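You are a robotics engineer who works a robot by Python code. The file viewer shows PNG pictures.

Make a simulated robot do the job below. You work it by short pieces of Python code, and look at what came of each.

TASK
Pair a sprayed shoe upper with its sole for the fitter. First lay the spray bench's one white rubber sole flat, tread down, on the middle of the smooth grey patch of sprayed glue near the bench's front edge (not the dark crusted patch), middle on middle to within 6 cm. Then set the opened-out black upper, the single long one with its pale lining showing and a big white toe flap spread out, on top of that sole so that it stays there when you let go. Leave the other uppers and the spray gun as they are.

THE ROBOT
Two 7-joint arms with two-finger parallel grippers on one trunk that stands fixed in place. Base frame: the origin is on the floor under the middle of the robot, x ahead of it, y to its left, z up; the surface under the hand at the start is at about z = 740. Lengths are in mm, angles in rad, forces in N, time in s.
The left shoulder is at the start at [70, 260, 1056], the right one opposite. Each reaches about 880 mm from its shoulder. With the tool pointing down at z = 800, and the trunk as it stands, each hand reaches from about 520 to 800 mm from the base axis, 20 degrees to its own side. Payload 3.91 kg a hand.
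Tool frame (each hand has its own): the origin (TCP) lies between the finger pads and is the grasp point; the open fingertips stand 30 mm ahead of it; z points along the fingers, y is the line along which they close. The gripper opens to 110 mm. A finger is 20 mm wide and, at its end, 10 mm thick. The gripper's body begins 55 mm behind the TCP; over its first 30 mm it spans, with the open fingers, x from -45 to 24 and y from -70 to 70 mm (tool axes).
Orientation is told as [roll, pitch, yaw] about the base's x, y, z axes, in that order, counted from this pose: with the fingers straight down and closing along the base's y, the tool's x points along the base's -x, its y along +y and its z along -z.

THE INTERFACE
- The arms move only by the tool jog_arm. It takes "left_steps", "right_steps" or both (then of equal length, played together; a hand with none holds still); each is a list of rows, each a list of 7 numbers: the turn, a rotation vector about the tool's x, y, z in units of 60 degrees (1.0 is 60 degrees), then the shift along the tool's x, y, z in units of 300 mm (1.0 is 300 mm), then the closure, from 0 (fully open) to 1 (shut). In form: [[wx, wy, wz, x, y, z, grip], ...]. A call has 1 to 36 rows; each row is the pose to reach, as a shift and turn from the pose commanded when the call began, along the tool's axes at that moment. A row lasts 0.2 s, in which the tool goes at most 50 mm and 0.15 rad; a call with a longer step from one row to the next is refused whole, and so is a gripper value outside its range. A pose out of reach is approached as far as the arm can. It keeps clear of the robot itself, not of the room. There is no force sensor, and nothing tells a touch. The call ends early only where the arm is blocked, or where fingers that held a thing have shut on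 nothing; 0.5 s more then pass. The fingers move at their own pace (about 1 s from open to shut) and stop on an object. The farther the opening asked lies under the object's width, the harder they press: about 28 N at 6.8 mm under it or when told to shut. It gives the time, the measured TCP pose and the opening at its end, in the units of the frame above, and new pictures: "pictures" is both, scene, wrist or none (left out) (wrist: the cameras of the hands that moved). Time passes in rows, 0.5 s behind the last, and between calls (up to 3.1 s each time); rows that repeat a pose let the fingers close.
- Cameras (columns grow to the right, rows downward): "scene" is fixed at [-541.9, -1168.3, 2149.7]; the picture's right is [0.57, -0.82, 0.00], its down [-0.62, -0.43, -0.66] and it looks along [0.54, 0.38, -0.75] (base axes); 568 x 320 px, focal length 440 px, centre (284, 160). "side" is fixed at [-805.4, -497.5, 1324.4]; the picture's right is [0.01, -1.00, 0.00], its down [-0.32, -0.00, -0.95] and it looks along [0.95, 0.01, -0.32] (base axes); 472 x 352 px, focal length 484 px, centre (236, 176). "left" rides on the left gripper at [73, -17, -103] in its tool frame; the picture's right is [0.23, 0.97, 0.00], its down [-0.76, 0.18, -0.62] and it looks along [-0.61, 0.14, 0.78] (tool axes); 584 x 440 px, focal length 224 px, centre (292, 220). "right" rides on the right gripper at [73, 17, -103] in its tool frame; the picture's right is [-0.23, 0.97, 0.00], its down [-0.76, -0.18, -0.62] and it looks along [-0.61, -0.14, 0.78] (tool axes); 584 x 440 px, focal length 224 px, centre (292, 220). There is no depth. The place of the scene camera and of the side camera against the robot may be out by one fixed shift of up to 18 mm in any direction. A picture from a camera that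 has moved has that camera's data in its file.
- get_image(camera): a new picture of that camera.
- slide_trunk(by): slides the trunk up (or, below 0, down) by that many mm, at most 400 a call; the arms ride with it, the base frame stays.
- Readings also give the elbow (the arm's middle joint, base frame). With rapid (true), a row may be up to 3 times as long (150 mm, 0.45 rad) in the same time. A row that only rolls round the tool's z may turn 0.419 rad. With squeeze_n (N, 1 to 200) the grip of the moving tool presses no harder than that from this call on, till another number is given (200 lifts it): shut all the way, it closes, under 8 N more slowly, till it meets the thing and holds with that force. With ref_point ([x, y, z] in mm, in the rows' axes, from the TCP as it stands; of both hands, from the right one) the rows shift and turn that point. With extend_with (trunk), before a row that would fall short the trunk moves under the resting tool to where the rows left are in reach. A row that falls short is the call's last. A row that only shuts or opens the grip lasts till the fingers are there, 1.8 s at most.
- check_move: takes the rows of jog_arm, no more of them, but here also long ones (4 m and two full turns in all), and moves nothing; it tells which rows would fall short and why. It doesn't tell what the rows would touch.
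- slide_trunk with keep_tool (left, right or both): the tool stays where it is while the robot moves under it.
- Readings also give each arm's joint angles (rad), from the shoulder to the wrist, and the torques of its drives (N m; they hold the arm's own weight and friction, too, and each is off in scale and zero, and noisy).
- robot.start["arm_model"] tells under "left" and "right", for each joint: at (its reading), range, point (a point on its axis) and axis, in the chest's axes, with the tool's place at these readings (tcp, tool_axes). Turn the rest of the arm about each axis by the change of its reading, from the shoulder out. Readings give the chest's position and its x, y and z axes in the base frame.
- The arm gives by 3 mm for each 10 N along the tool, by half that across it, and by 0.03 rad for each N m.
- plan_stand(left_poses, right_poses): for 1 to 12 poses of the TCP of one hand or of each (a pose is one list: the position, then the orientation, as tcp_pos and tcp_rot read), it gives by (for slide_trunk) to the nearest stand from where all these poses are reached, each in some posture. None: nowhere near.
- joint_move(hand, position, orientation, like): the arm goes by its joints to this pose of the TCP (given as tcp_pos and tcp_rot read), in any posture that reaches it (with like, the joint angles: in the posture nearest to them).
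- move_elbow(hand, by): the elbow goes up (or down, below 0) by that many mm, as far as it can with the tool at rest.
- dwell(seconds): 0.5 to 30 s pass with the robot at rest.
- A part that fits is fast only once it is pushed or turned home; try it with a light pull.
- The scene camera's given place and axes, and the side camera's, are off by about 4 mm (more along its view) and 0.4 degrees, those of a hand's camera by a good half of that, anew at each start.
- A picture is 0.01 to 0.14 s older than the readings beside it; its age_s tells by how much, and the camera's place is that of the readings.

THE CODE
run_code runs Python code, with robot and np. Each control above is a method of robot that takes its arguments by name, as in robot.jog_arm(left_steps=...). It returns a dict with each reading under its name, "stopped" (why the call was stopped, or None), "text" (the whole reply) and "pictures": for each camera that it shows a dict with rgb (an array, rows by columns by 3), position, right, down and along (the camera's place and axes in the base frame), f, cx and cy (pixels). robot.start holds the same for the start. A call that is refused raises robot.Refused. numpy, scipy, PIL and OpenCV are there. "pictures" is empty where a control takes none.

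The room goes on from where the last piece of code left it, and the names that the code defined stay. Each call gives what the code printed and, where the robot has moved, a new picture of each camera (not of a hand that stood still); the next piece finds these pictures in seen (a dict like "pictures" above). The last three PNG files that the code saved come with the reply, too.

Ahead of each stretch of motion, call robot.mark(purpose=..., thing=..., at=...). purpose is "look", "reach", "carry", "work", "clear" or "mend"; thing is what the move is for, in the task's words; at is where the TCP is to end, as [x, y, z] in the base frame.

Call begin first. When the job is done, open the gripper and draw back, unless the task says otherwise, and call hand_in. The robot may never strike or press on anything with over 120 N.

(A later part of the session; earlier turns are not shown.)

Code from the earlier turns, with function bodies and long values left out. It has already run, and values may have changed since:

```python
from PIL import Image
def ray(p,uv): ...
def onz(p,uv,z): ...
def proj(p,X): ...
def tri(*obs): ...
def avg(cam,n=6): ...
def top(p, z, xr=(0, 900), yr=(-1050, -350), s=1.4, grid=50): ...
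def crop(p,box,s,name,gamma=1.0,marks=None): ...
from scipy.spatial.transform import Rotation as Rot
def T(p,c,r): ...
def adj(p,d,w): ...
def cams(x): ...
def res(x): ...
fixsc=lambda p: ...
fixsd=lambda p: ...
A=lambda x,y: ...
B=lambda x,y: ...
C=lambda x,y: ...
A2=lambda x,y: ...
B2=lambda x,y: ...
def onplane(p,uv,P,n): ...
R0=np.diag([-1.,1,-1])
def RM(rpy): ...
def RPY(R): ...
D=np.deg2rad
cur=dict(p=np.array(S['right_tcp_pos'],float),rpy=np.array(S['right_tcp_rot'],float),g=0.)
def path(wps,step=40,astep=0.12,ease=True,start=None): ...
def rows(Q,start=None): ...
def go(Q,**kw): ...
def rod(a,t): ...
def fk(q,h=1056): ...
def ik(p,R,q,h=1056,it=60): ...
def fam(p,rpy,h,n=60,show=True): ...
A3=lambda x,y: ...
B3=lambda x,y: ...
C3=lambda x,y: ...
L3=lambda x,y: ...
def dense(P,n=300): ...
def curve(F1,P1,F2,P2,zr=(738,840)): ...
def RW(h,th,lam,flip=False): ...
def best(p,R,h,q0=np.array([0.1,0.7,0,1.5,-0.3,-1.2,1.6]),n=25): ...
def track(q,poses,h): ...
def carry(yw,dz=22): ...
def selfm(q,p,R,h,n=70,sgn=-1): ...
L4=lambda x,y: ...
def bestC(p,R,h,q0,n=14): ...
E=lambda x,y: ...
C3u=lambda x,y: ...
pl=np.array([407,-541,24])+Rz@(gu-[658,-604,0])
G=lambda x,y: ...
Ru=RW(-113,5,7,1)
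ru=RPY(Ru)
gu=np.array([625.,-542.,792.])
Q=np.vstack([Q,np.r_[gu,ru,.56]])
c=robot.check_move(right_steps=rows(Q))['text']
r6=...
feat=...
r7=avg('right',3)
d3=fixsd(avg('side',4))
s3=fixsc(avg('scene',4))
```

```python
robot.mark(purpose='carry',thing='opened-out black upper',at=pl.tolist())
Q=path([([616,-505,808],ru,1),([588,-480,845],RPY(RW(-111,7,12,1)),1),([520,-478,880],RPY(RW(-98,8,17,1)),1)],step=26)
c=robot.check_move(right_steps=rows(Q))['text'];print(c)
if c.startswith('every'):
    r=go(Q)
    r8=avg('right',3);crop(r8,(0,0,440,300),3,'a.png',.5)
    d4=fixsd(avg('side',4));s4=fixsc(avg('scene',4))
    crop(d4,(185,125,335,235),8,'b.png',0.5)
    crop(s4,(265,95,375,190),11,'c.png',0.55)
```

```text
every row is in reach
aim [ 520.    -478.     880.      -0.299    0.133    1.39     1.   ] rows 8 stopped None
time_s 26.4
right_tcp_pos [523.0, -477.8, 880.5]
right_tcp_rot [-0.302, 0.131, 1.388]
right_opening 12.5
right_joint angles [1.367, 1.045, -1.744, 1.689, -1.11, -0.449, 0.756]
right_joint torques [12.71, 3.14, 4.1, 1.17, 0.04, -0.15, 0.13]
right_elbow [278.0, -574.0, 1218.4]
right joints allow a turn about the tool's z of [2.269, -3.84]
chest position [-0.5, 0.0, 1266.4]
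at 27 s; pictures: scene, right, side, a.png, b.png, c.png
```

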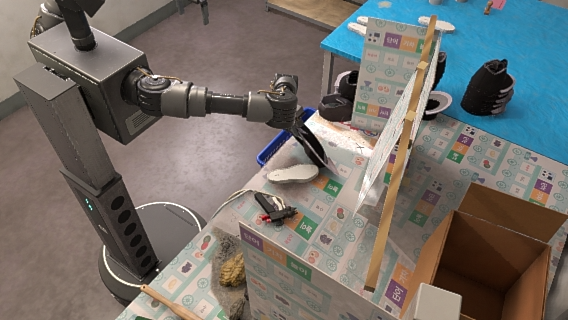

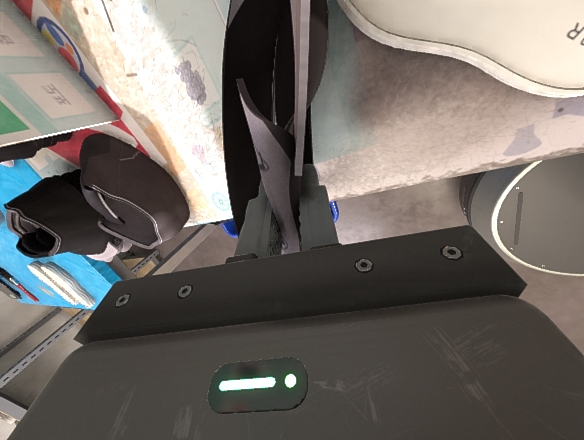

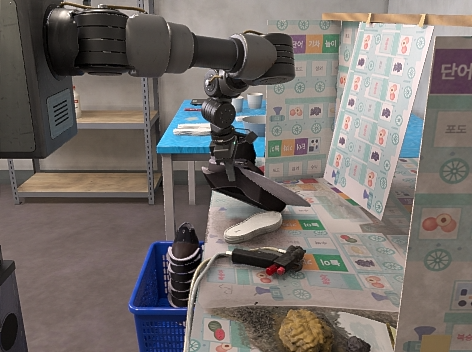

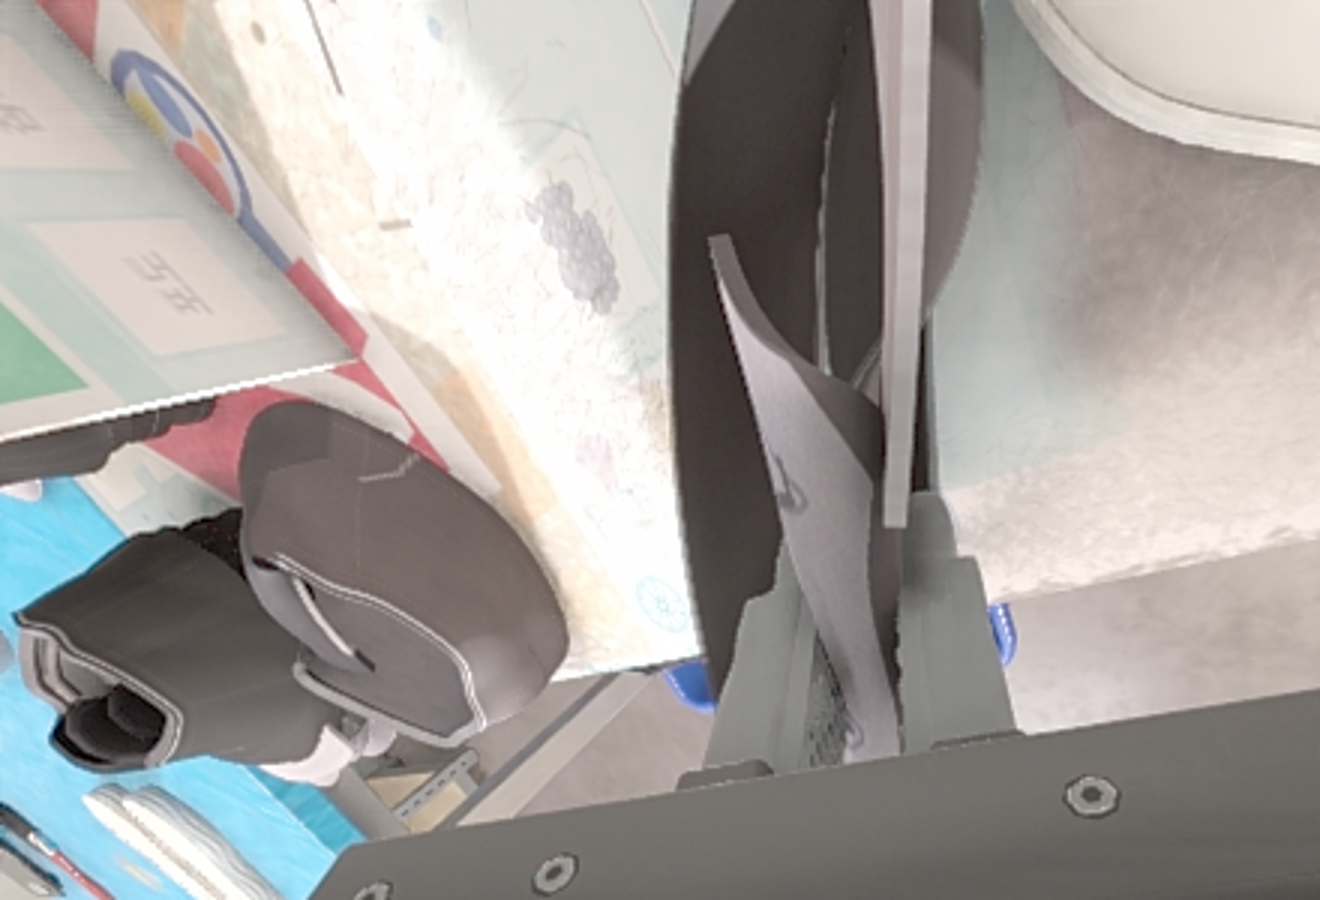

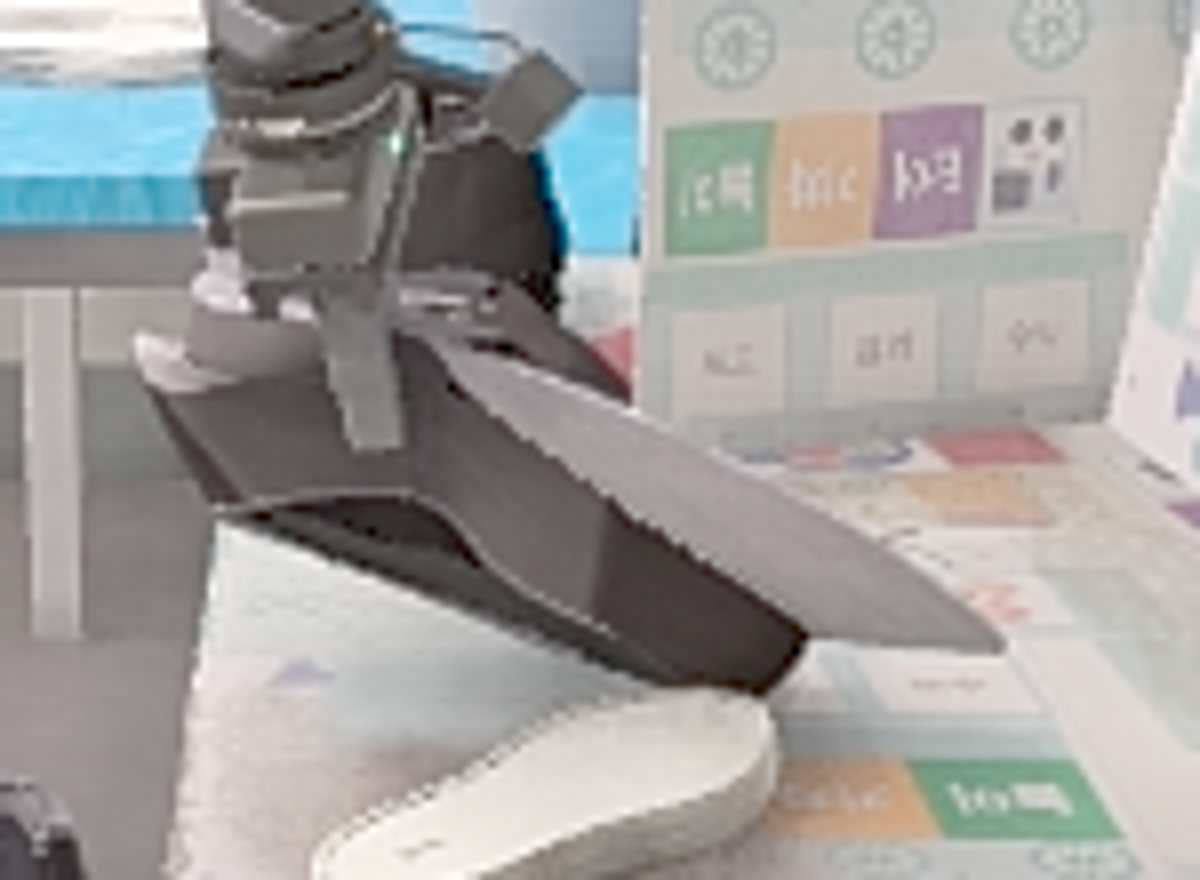

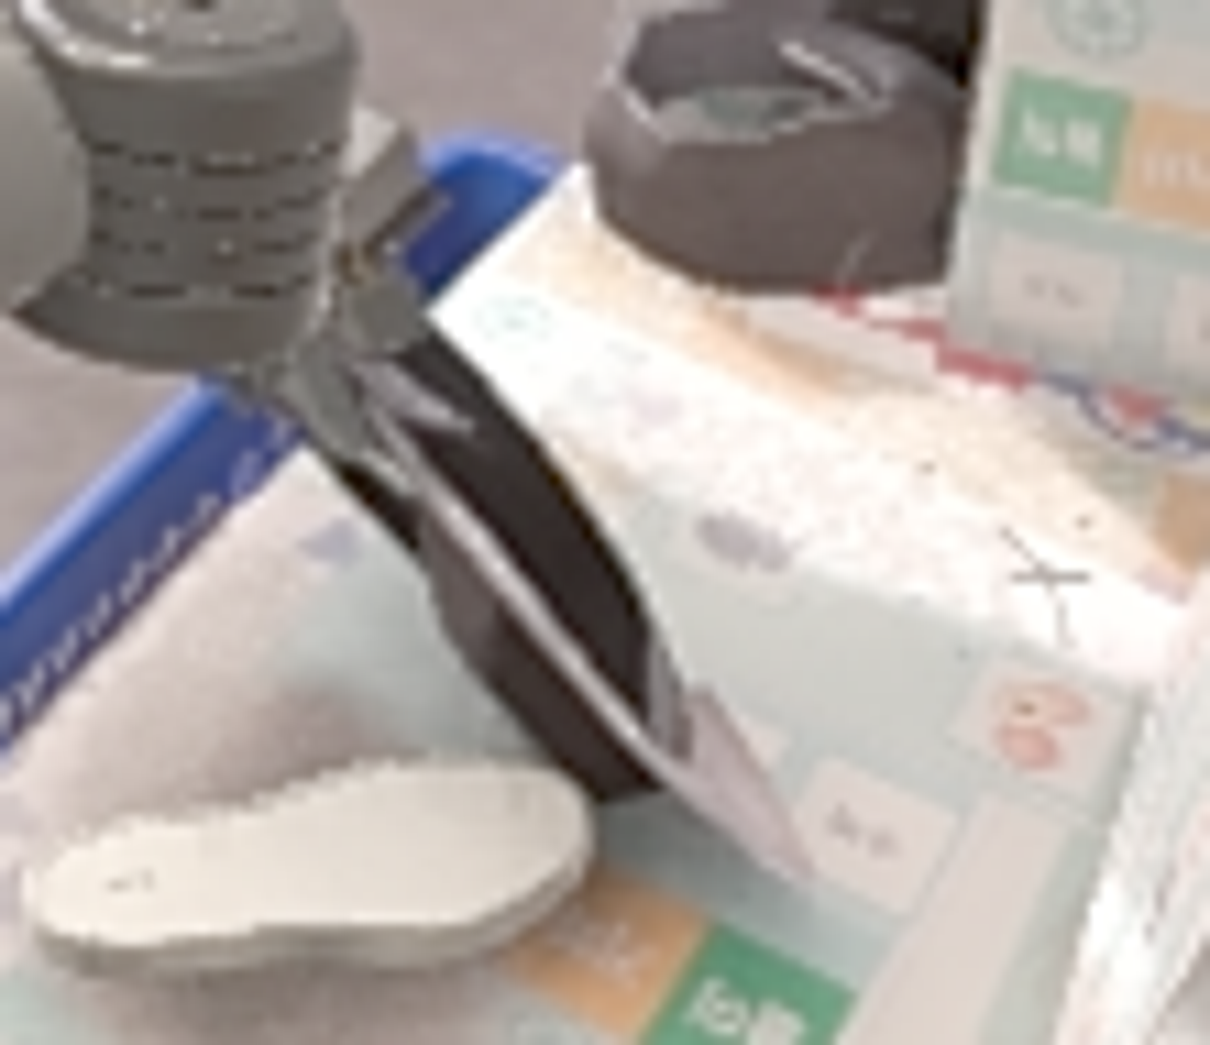

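```python
B5=lambda x,y:(d4,(185+x/8,125+y/8))
A5=lambda x,y:(s4,(265+x/11,95+y/11))
H5=lambda x,y:(r8,(x/3,y/3))
print('toe bottom',tri(B5(765,693),A5(612,799)))
print('flap toe',tri(B5(1005,648),A5(812,878)))
print('flap near tip',tri(B5(395,325),H5(895,525)))
print('seam bottom',tri(B5(590,620),A5(475,680)))
print('far rim\n',curve(H5,[(690,40),(675,130),(668,250),(670,400),(685,560),(708,700)],A5,[(400,290),(440,320),(490,375),(540,440),(600,520),(640,600),(670,660)],(745,900)))
print('near low\n',curve(H5,[(982,20),(985,120),(970,230),(935,305),(935,450)],B5,[(218,510),(300,497),(380,490),(440,510),(490,570),(590,620),(700,680)],(745,900)))
print('heel bottom at x=540',onplane(*B5(218,510),[540,0,0],[1,0,0]))
Image.fromarray(np.hstack([top(s4,764,(280,520),(-640,-440),3,grid=20),top(d4,764,(280,520),(-640,-440),3,grid=20)])).save('c.png')
```

```text
toe bottom (array([ 491.9, -620.9,  765.4]), [1.8, 1.8])
flap toe (array([ 487.1, -707.1,  785.2]), [1.1, 1.1])
flap near tip (array([ 507.1, -494.3,  896.9]), [7.9, 7.9])
seam bottom (array([ 492.6, -557.6,  792.6]), [0.4, 0.4])
far rim
 [[ 549.1 -592.5  810.5    0. ]
 [ 556.7 -578.5  818.5    0. ]
 [ 568.1 -558.7  823.5    0. ]
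 [ 572.7 -529.   842.5    0. ]
 [ 595.6 -489.8  838.5    0. ]
 [ 581.5 -462.7  871.5    0.1]]
near low
 [[ 493.2 -574.9  782.5    0.1]
 [ 496.1 -556.5  792.     0.1]
 [ 504.4 -537.3  797.5    0. ]
 [ 517.1 -525.2  799.5    0.1]
 [ 519.1 -496.8  828.5    0.1]]
heel bottom at x=540 [ 540.         -420.73630954  816.62983898]
at 27 s; pictures: c.png
```

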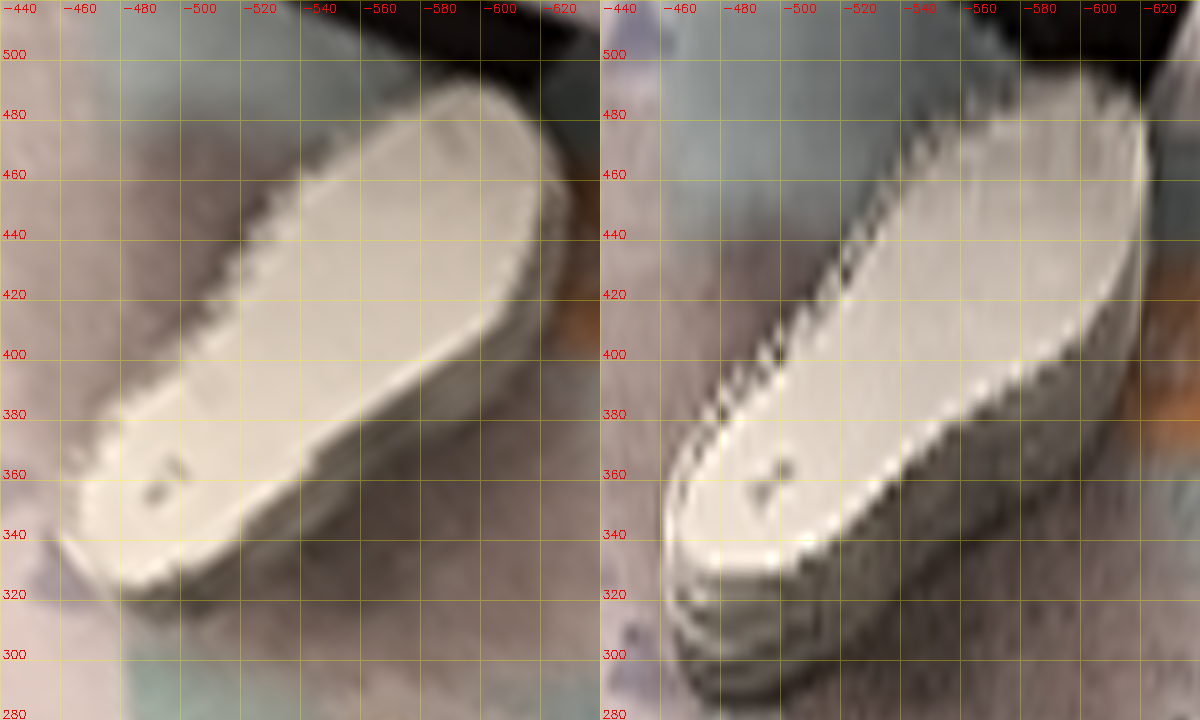

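```python
U0=np.array([[644,-712,742],[635,-785,790],[574,-547,789],[628,-641,742],[680,-662,795],[675,-497,742.]])
U1=np.array([[492,-621,765],[487,-707,785],[507,-494,897],[493,-558,793],[552,-587,813],[540,-421,817.]])
def rigid(P,Qq):
    R,_=Rot.align_vectors(Qq-Qq.mean(0),P-P.mean(0));R=R.as_matrix();t=Qq.mean(0)-R@P.mean(0)
    return R,t,np.round(np.linalg.norm(P@R.T+t-Qq,axis=1),1)
Rf,tf,e=rigid(U0,U1);F0=Rot.from_euler('z',D(-98)).as_matrix()
print(e,'heading,pitch,roll',Rot.from_matrix(Rf@F0).as_euler('ZYX',degrees=True))
c0=np.array([662,-604,742.]);cn=Rf@c0+tf;print('footprint centre',cn)
Rc=RM(cur['rpy']);dR=Rot.from_euler('z',D(-42.4)).as_matrix()@(Rf@F0).T
Rn=dR@Rc;print('hand h,lam,-th',Rot.from_matrix(Rn@np.diag([-1.,-1,1])@R0).as_euler('ZXY',degrees=True))
print('tcp',np.array([407,-541,765])+dR@(cur['p']-cn))
print('gun top',tri(B(470,505),A(345,692)),'handle',tri(B(215,517),A(183,622)))
```

```text
[ 7.1  8.1 13.4 10.4 16.4 11.4] heading,pitch,roll [-107.77819267   12.91901094  -44.84858903]
footprint centre [ 520.75034527 -520.15381357  791.52319444]
hand h,lam,-th [-17.98713102  57.23692999 -38.6617823 ]
tcp [ 320.40485757 -548.80684417  810.23258372]
gun top (array([ 238.9, -638.7,  784.3]), [3.9, 3.9]) handle (array([ 229.7, -489.7,  776.1]), [2.0, 2.0])
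at 27 s; pictures: none, as the robot has not moved
```

```python
robot.mark(purpose='carry',thing='opened-out black upper',at=[320,-544,812])
Q=path([([505,-480,902],RPY(RW(-90,11,20,1)),1),([430,-498,908],RPY(RW(-60,15,27,1)),1),([354,-523,893],RPY(RW(-31,18,32,1)),1)],step=28,astep=.11)
c=robot.check_move(right_steps=rows(list(Q)+[np.r_[320,-544,810,RPY(RW(-52,12,30,1)),1]]))['text'];print(c)
def look(n=3):
    return avg('right',n),fixsd(avg('side',n+1)),fixsc(avg('scene',n+1))
def show(h,d,s):
    crop(h,(40,0,480,300),3,'a.png',.5);crop(d,(185,165,335,275),8,'b.png',0.5);crop(s,(240,120,350,215),11,'c.png',0.55)
if c.startswith('every'):
    r=go(Q)
    h9,d9,s9=look();show(h9,d9,s9)
```

```text
every row is in reach
aim [ 354.    -523.     893.      -0.581    0.265    2.43     1.   ] rows 12 stopped None
time_s 30.0
right_tcp_pos [356.3, -522.9, 893.9]
right_tcp_rot [-0.584, 0.262, 2.426]
right_opening 10.5
right_joint angles [1.129, 1.709, -1.88, 2.011, -0.248, -0.031, -0.815]
right_joint torques [2.2, 8.56, 3.12, 1.94, 0.85, 0.31, 0.08]
right_elbow [44.2, -636.5, 1266.2]
right joints allow a turn about the tool's z of [3.84, -2.094]
chest position [0.0, 0.2, 1263.9]
at 31 s; pictures: scene, right, side, a.png, b.png, c.png
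```

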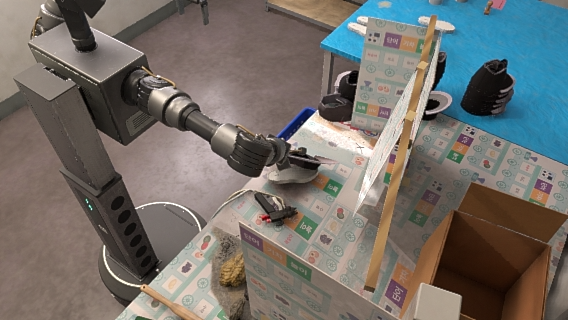

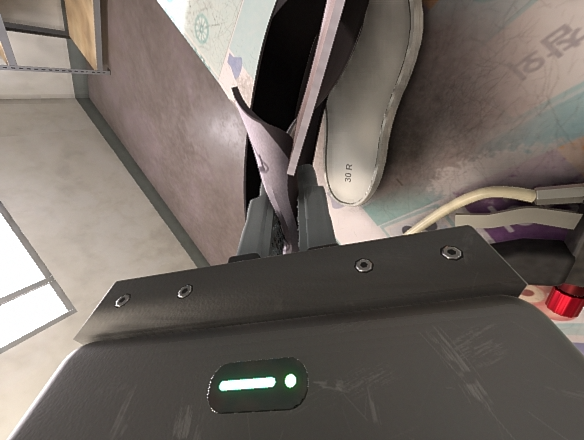

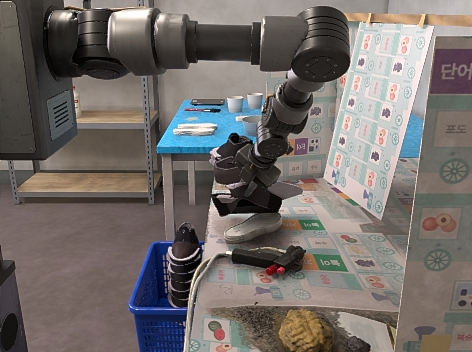

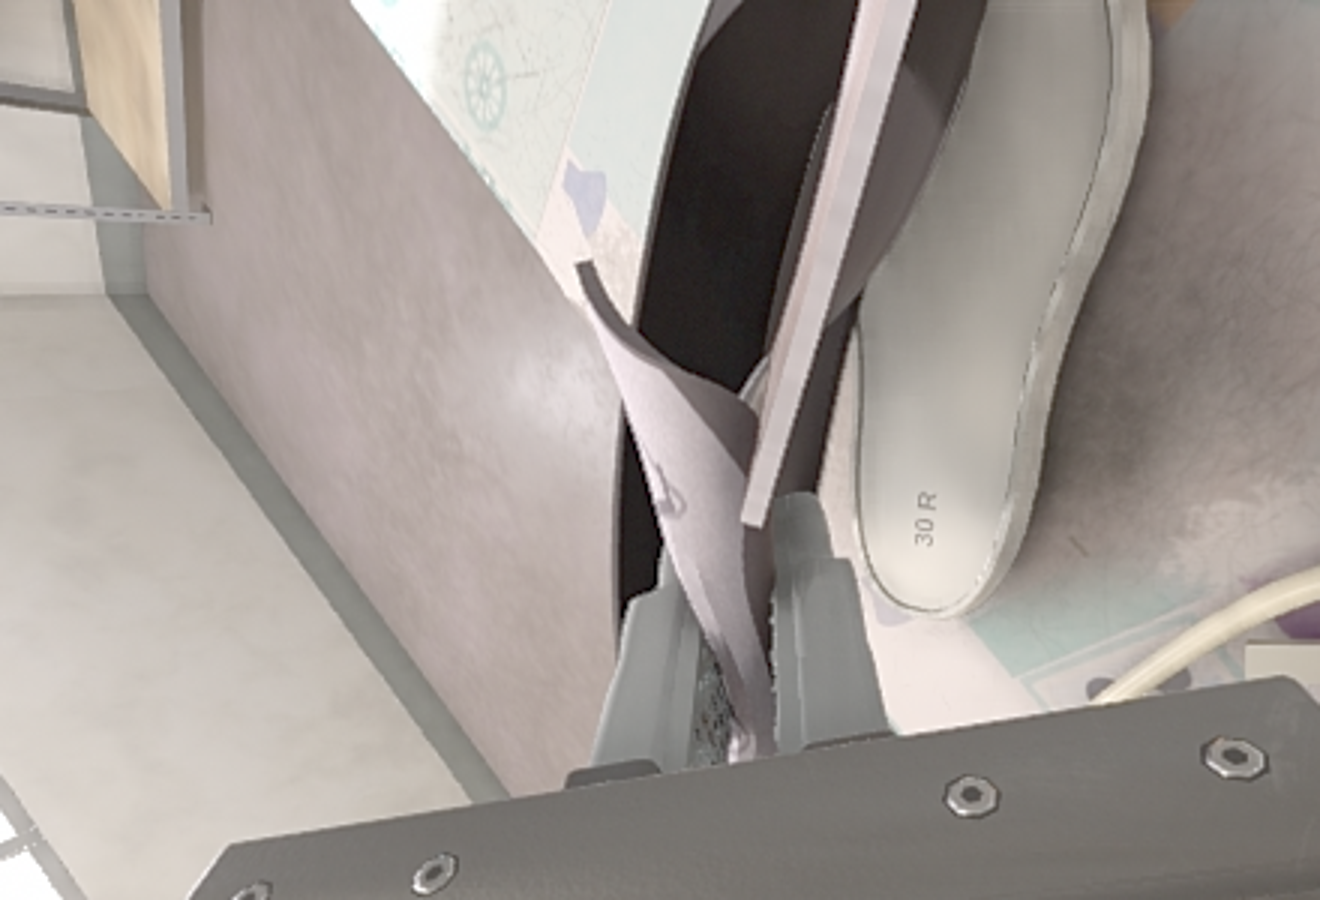

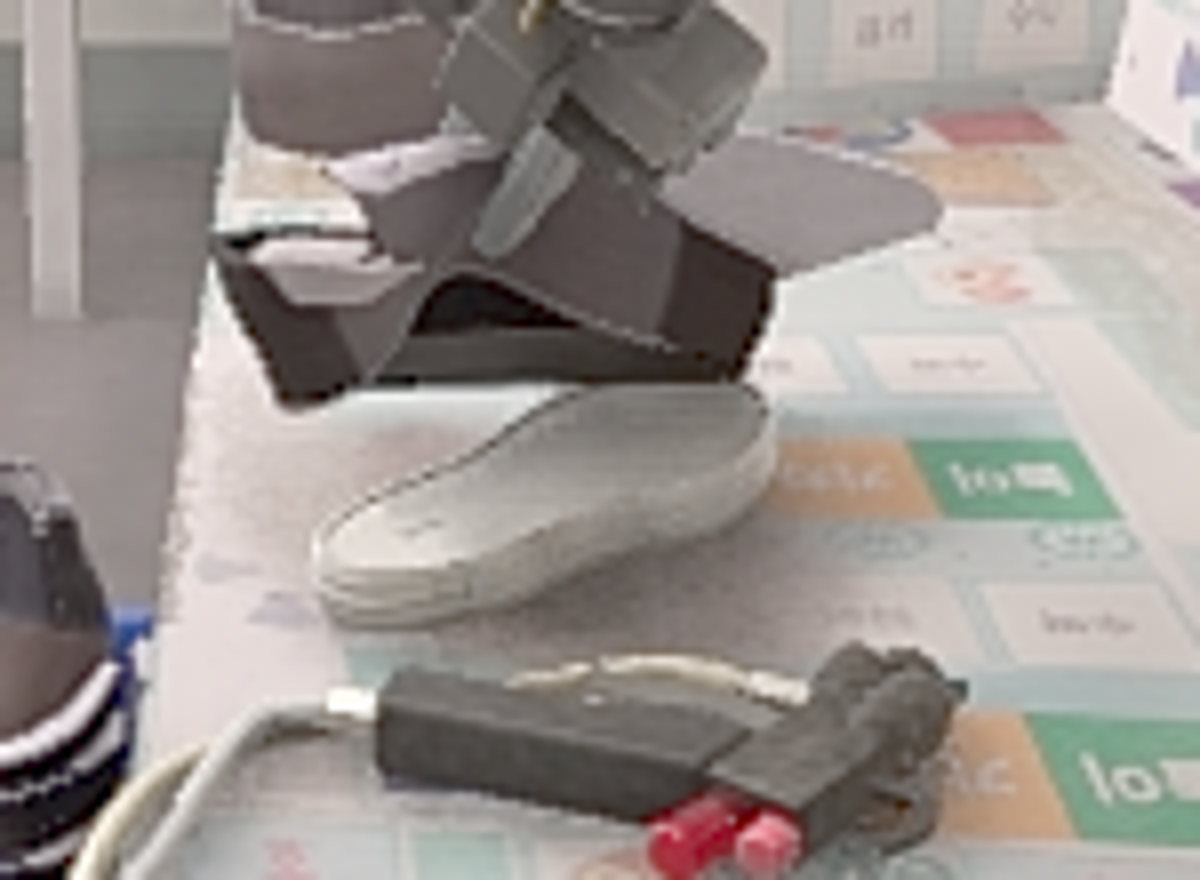

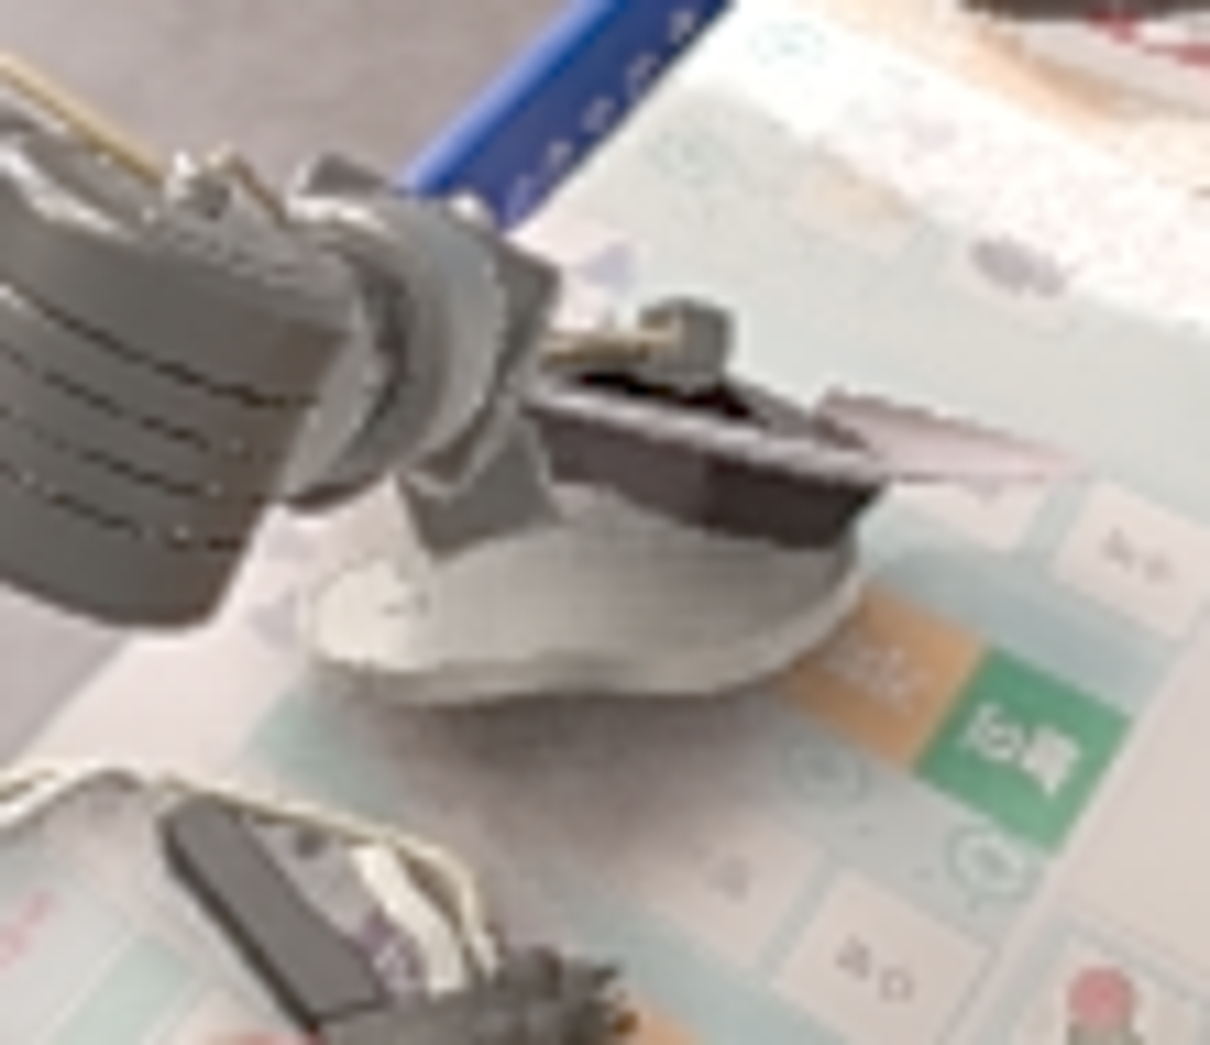

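```python
SC=np.array([407,-541,0.]);FS=Rot.from_euler('z',D(-42.4)).as_matrix()
sf=lambda X:np.round((np.array(X)[...,:3]-SC)@FS)
B6=lambda x,y:(d9,(185+x/8,165+y/8))
A6=lambda x,y:(s9,(240+x/11,120+y/11))
H6=lambda x,y:(h9,(40+x/3,y/3))
pts={'toe bottom':tri(B6(738,381),A6(830,548)),'flap toe':tri(B6(943,208),A6(1090,462)),'seam bottom':tri(B6(660,345),A6(692,522),H6(945,122)),'seam top':tri(B6(682,222),A6(712,455)),'toe top':tri(B6(777,275),A6(888,483)),'far toe piece':tri(H6(695,55),A6(735,382))}
for k,(X,e) in pts.items(): print(k,X,sf(X),e)
nl=curve(H6,[(985,15),(965,90),(920,190),(865,285),(845,360),(820,480)],B6,[(290,405),(360,385),(410,325),(440,285),(480,275),(560,312),(660,345),(738,381)],(765,900));print(np.c_[sf(nl),nl[:,3]])
tb=pts['toe bottom'][0]
for x in(290,305,320,335,350):
    X=onplane(*B6(288,406),[x,0,0],[1,0,0]);print(sf(X),np.linalg.norm(X-tb).round())
print('tcp',sf(cur['p']))
```

```text
toe bottom [ 466.5 -610.4  771.8] [ 91. -11. 772.] [0.1, 0.1]
flap toe [ 518.1 -686.7  819.9] [180. -33. 820.] [1.4, 1.4]
seam bottom [ 424.9 -578.6  804. ] [ 39. -16. 804.] [1.1, 2.5, 2.0]
seam top [ 420.9 -585.3  850.2] [ 40. -23. 850.] [0.3, 0.3]
toe top [ 479.1 -624.8  807.2] [110. -13. 807.] [0.8, 0.8]
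far toe piece [ 525.7 -531.3  761.2] [ 81.  87. 761.] [1.7, 1.7]
[[ 62.  -19.  790.    0. ]
 [ 47.  -18.  798.    0.1]
 [ 28.  -13.  810.    0.1]
 [  9.   -4.  819.    0.1]
 [ -8.   -3.  828.    0.1]
 [-33.   -6.  846.    0.1]]
[-144.  -16.  838.] 244.0
[-133.   -5.  832.] 232.0
[-122.    5.  825.] 220.0
[-112.   16.  819.] 210.0
[-101.   26.  812.] 200.0
tcp [-51. -22. 893.]
at 31 s; pictures: none, as the robot has not moved
```

```python
W=lambda a,l,z:SC+FS@np.array([a,l,z],float)
robot.mark(purpose='carry',thing='opened-out black upper',at=W(-74,-57,811).tolist())
Q=path([(W(-46,-12,887),RPY(RW(-31,18,32,1)),1),(W(-56,-22,860),RPY(RW(-35,17,32,1)),1),(W(-63,-33,843),RPY(RW(-40,15,32,1)),1)],step=13,astep=.06)
r=go(Q)
h10,d10,s10=look();show(h10,d10,s10)
```

```text
aim [ 338.225 -522.888  843.      -0.574    0.221    2.302    1.   ] rows 7 stopped None
time_s 32.4
right_tcp_pos [339.3, -524.1, 843.1]
right_tcp_rot [-0.572, 0.22, 2.301]
right_opening 10.5
right_joint angles [1.025, 1.628, -1.993, 1.963, -0.037, -0.117, -0.74]
right_joint torques [2.6, 9.38, 2.54, 2.16, 0.8, 0.2, 0.09]
right_elbow [68.6, -641.1, 1246.3]
right joints allow a turn about the tool's z of [3.665, -2.269]
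chest position [-0.2, 0.3, 1264.1]
at 32 s; pictures: scene, right, side, a.png, b.png, c.png
```

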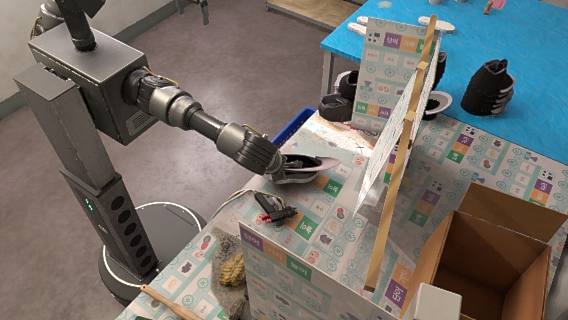

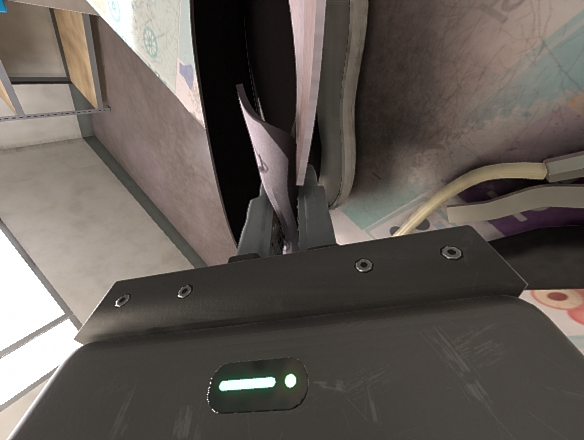

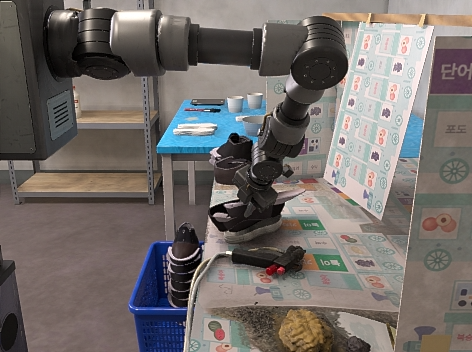

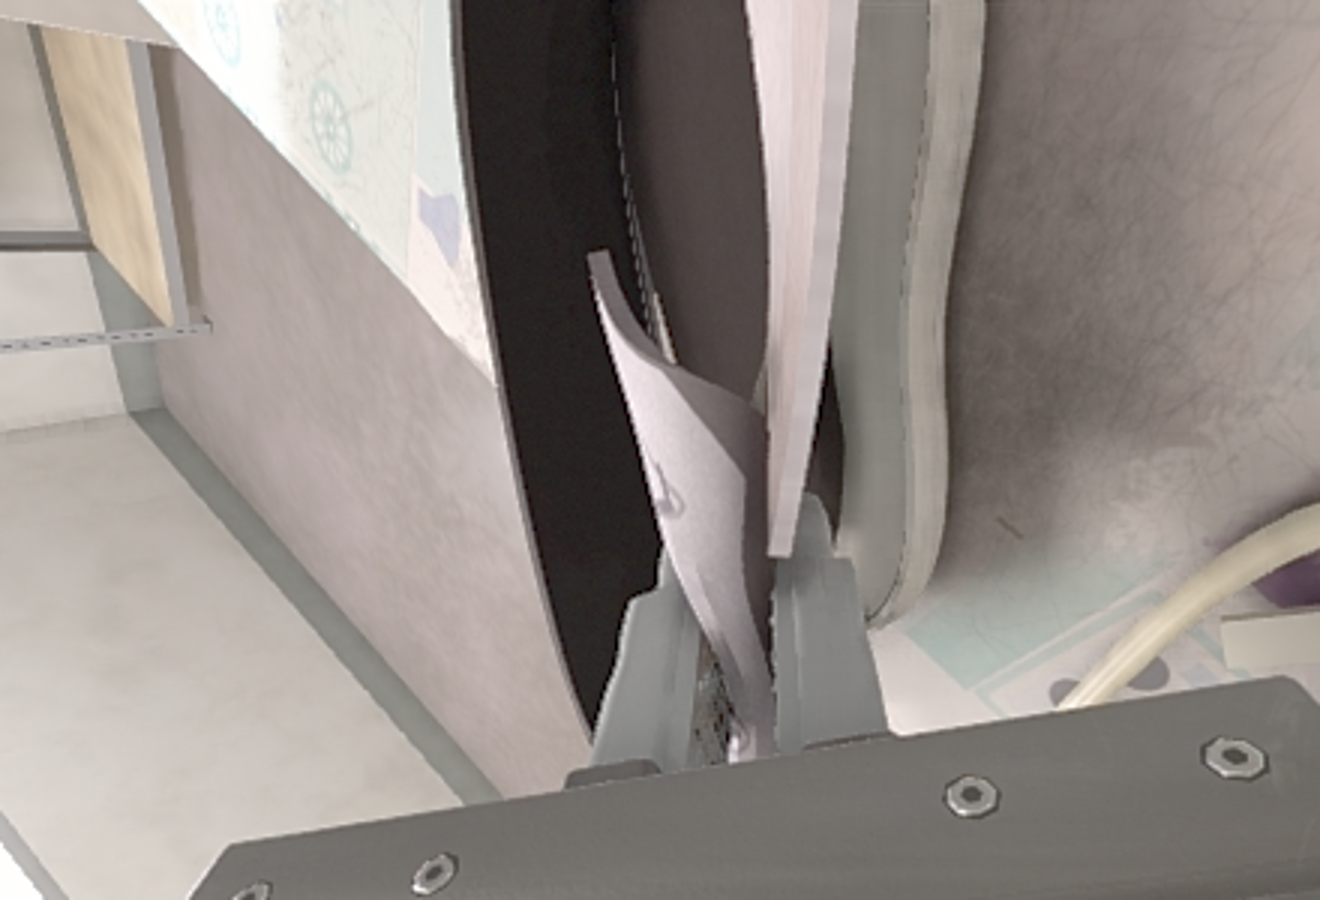

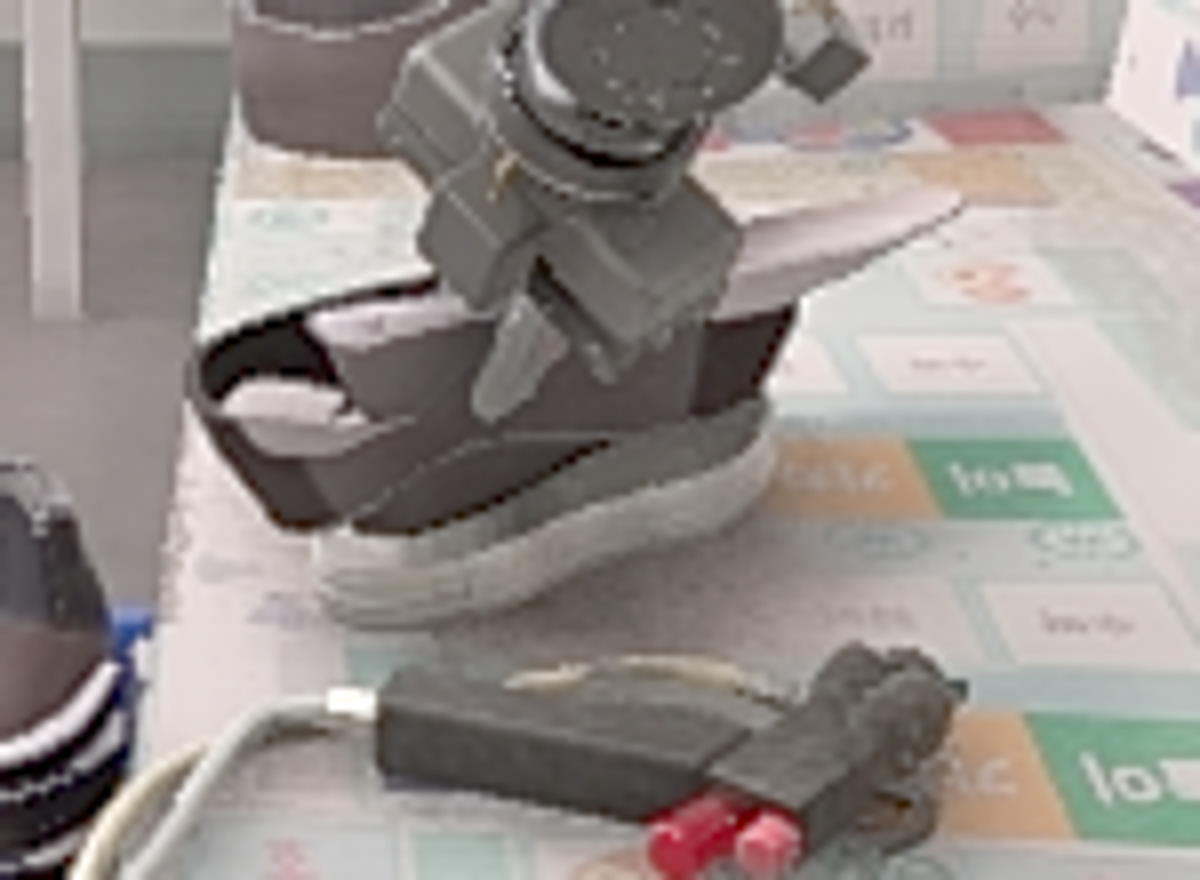

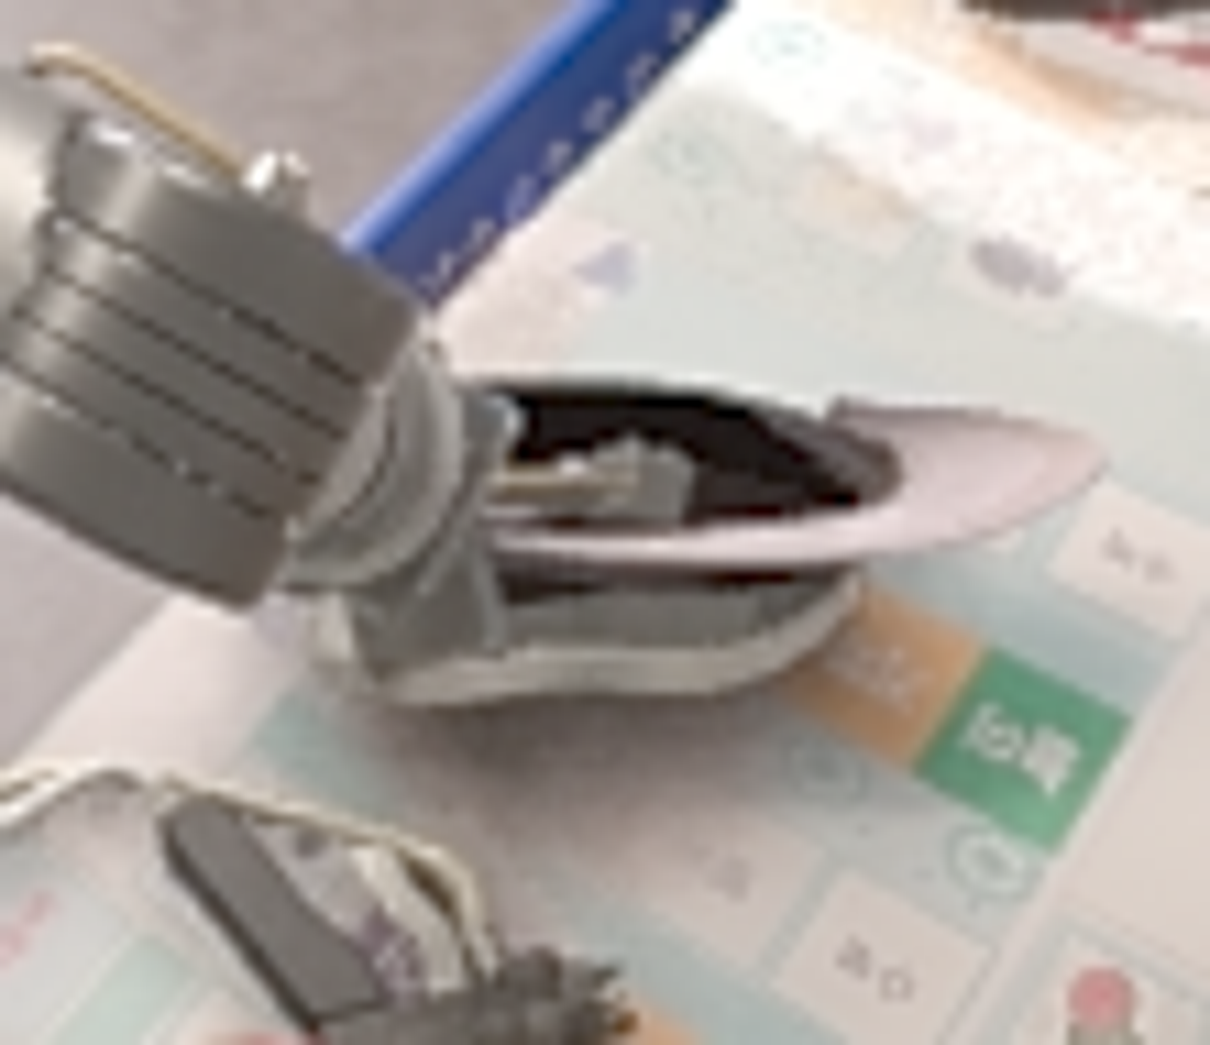

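```python
rest=np.array([[683.2,-671.3,792.5],[696.3,-643.5,794],[707.5,-607.8,798],[715.9,-570.5,800.5],[720.2,-531.5,801],[718.1,-499.1,800.5],[704.3,-471.2,799.5],[660.4,-463.1,801],[685.9,-666.1,744],[697.3,-637.1,744],[705.3,-595,744],[706.2,-550.4,744],[675,-497,742],[649,-535,742],[639,-570,742],[628,-641,742],[644,-712,742],[574.4,-547.3,788.7],[635,-785,790]])
def target(da=0,dl=0): return np.array([W(*((X-c0)@F0+[da,dl,765])) for X in rest])
def show(h,d,s,m=None):
    crop(h,(40,0,480,300),3,'a.png',.5,m);crop(d,(185,165,335,275),8,'b.png',0.5,m);crop(s,(240,120,350,215),11,'c.png',0.55,m)
show(h10,d10,s10,target())
B7=lambda x,y:(d10,(185+x/8,165+y/8))
A7=lambda x,y:(s10,(240+x/11,120+y/11))
H7=lambda x,y:(h10,(40+x/3,y/3))
fr=curve(H7,[(455,20),(470,200),(495,380),(530,560),(585,730)],B7,[(190,370),(205,345),(260,320),(340,295),(440,272),(560,250),(680,250)],(765,900));print(np.c_[sf(fr),fr[:,3]])
print(sf(target())[:7])
print('flap toe',sf(tri(B7(965,197),A7(1108,455))[0]),sf(target())[-1])
print('heel bottom',sf(onz(*B7(300,530),765)),'toe bottom',sf(onz(*B7(760,398),765)))
```

```text
[[  55.    31.   821.     0. ]
 [  26.    37.   826.     0. ]
 [  -9.    52.   824.     0.1]
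 [ -56.    62.   824.     0. ]
 [-106.    50.   834.     0.3]]
[[  64.   30.  816.]
 [  34.   39.  817.]
 [  -3.   46.  821.]
 [ -41.   49.  824.]
 [ -80.   48.  824.]
 [-112.   41.  824.]
 [-137.   23.  822.]]
flap toe [186. -37. 825.] [183.  -2. 813.]
heel bottom [-95.  27. 765.] toe bottom [ 97. -17. 765.]
at 32 s; pictures: a.png, b.png, c.png
```

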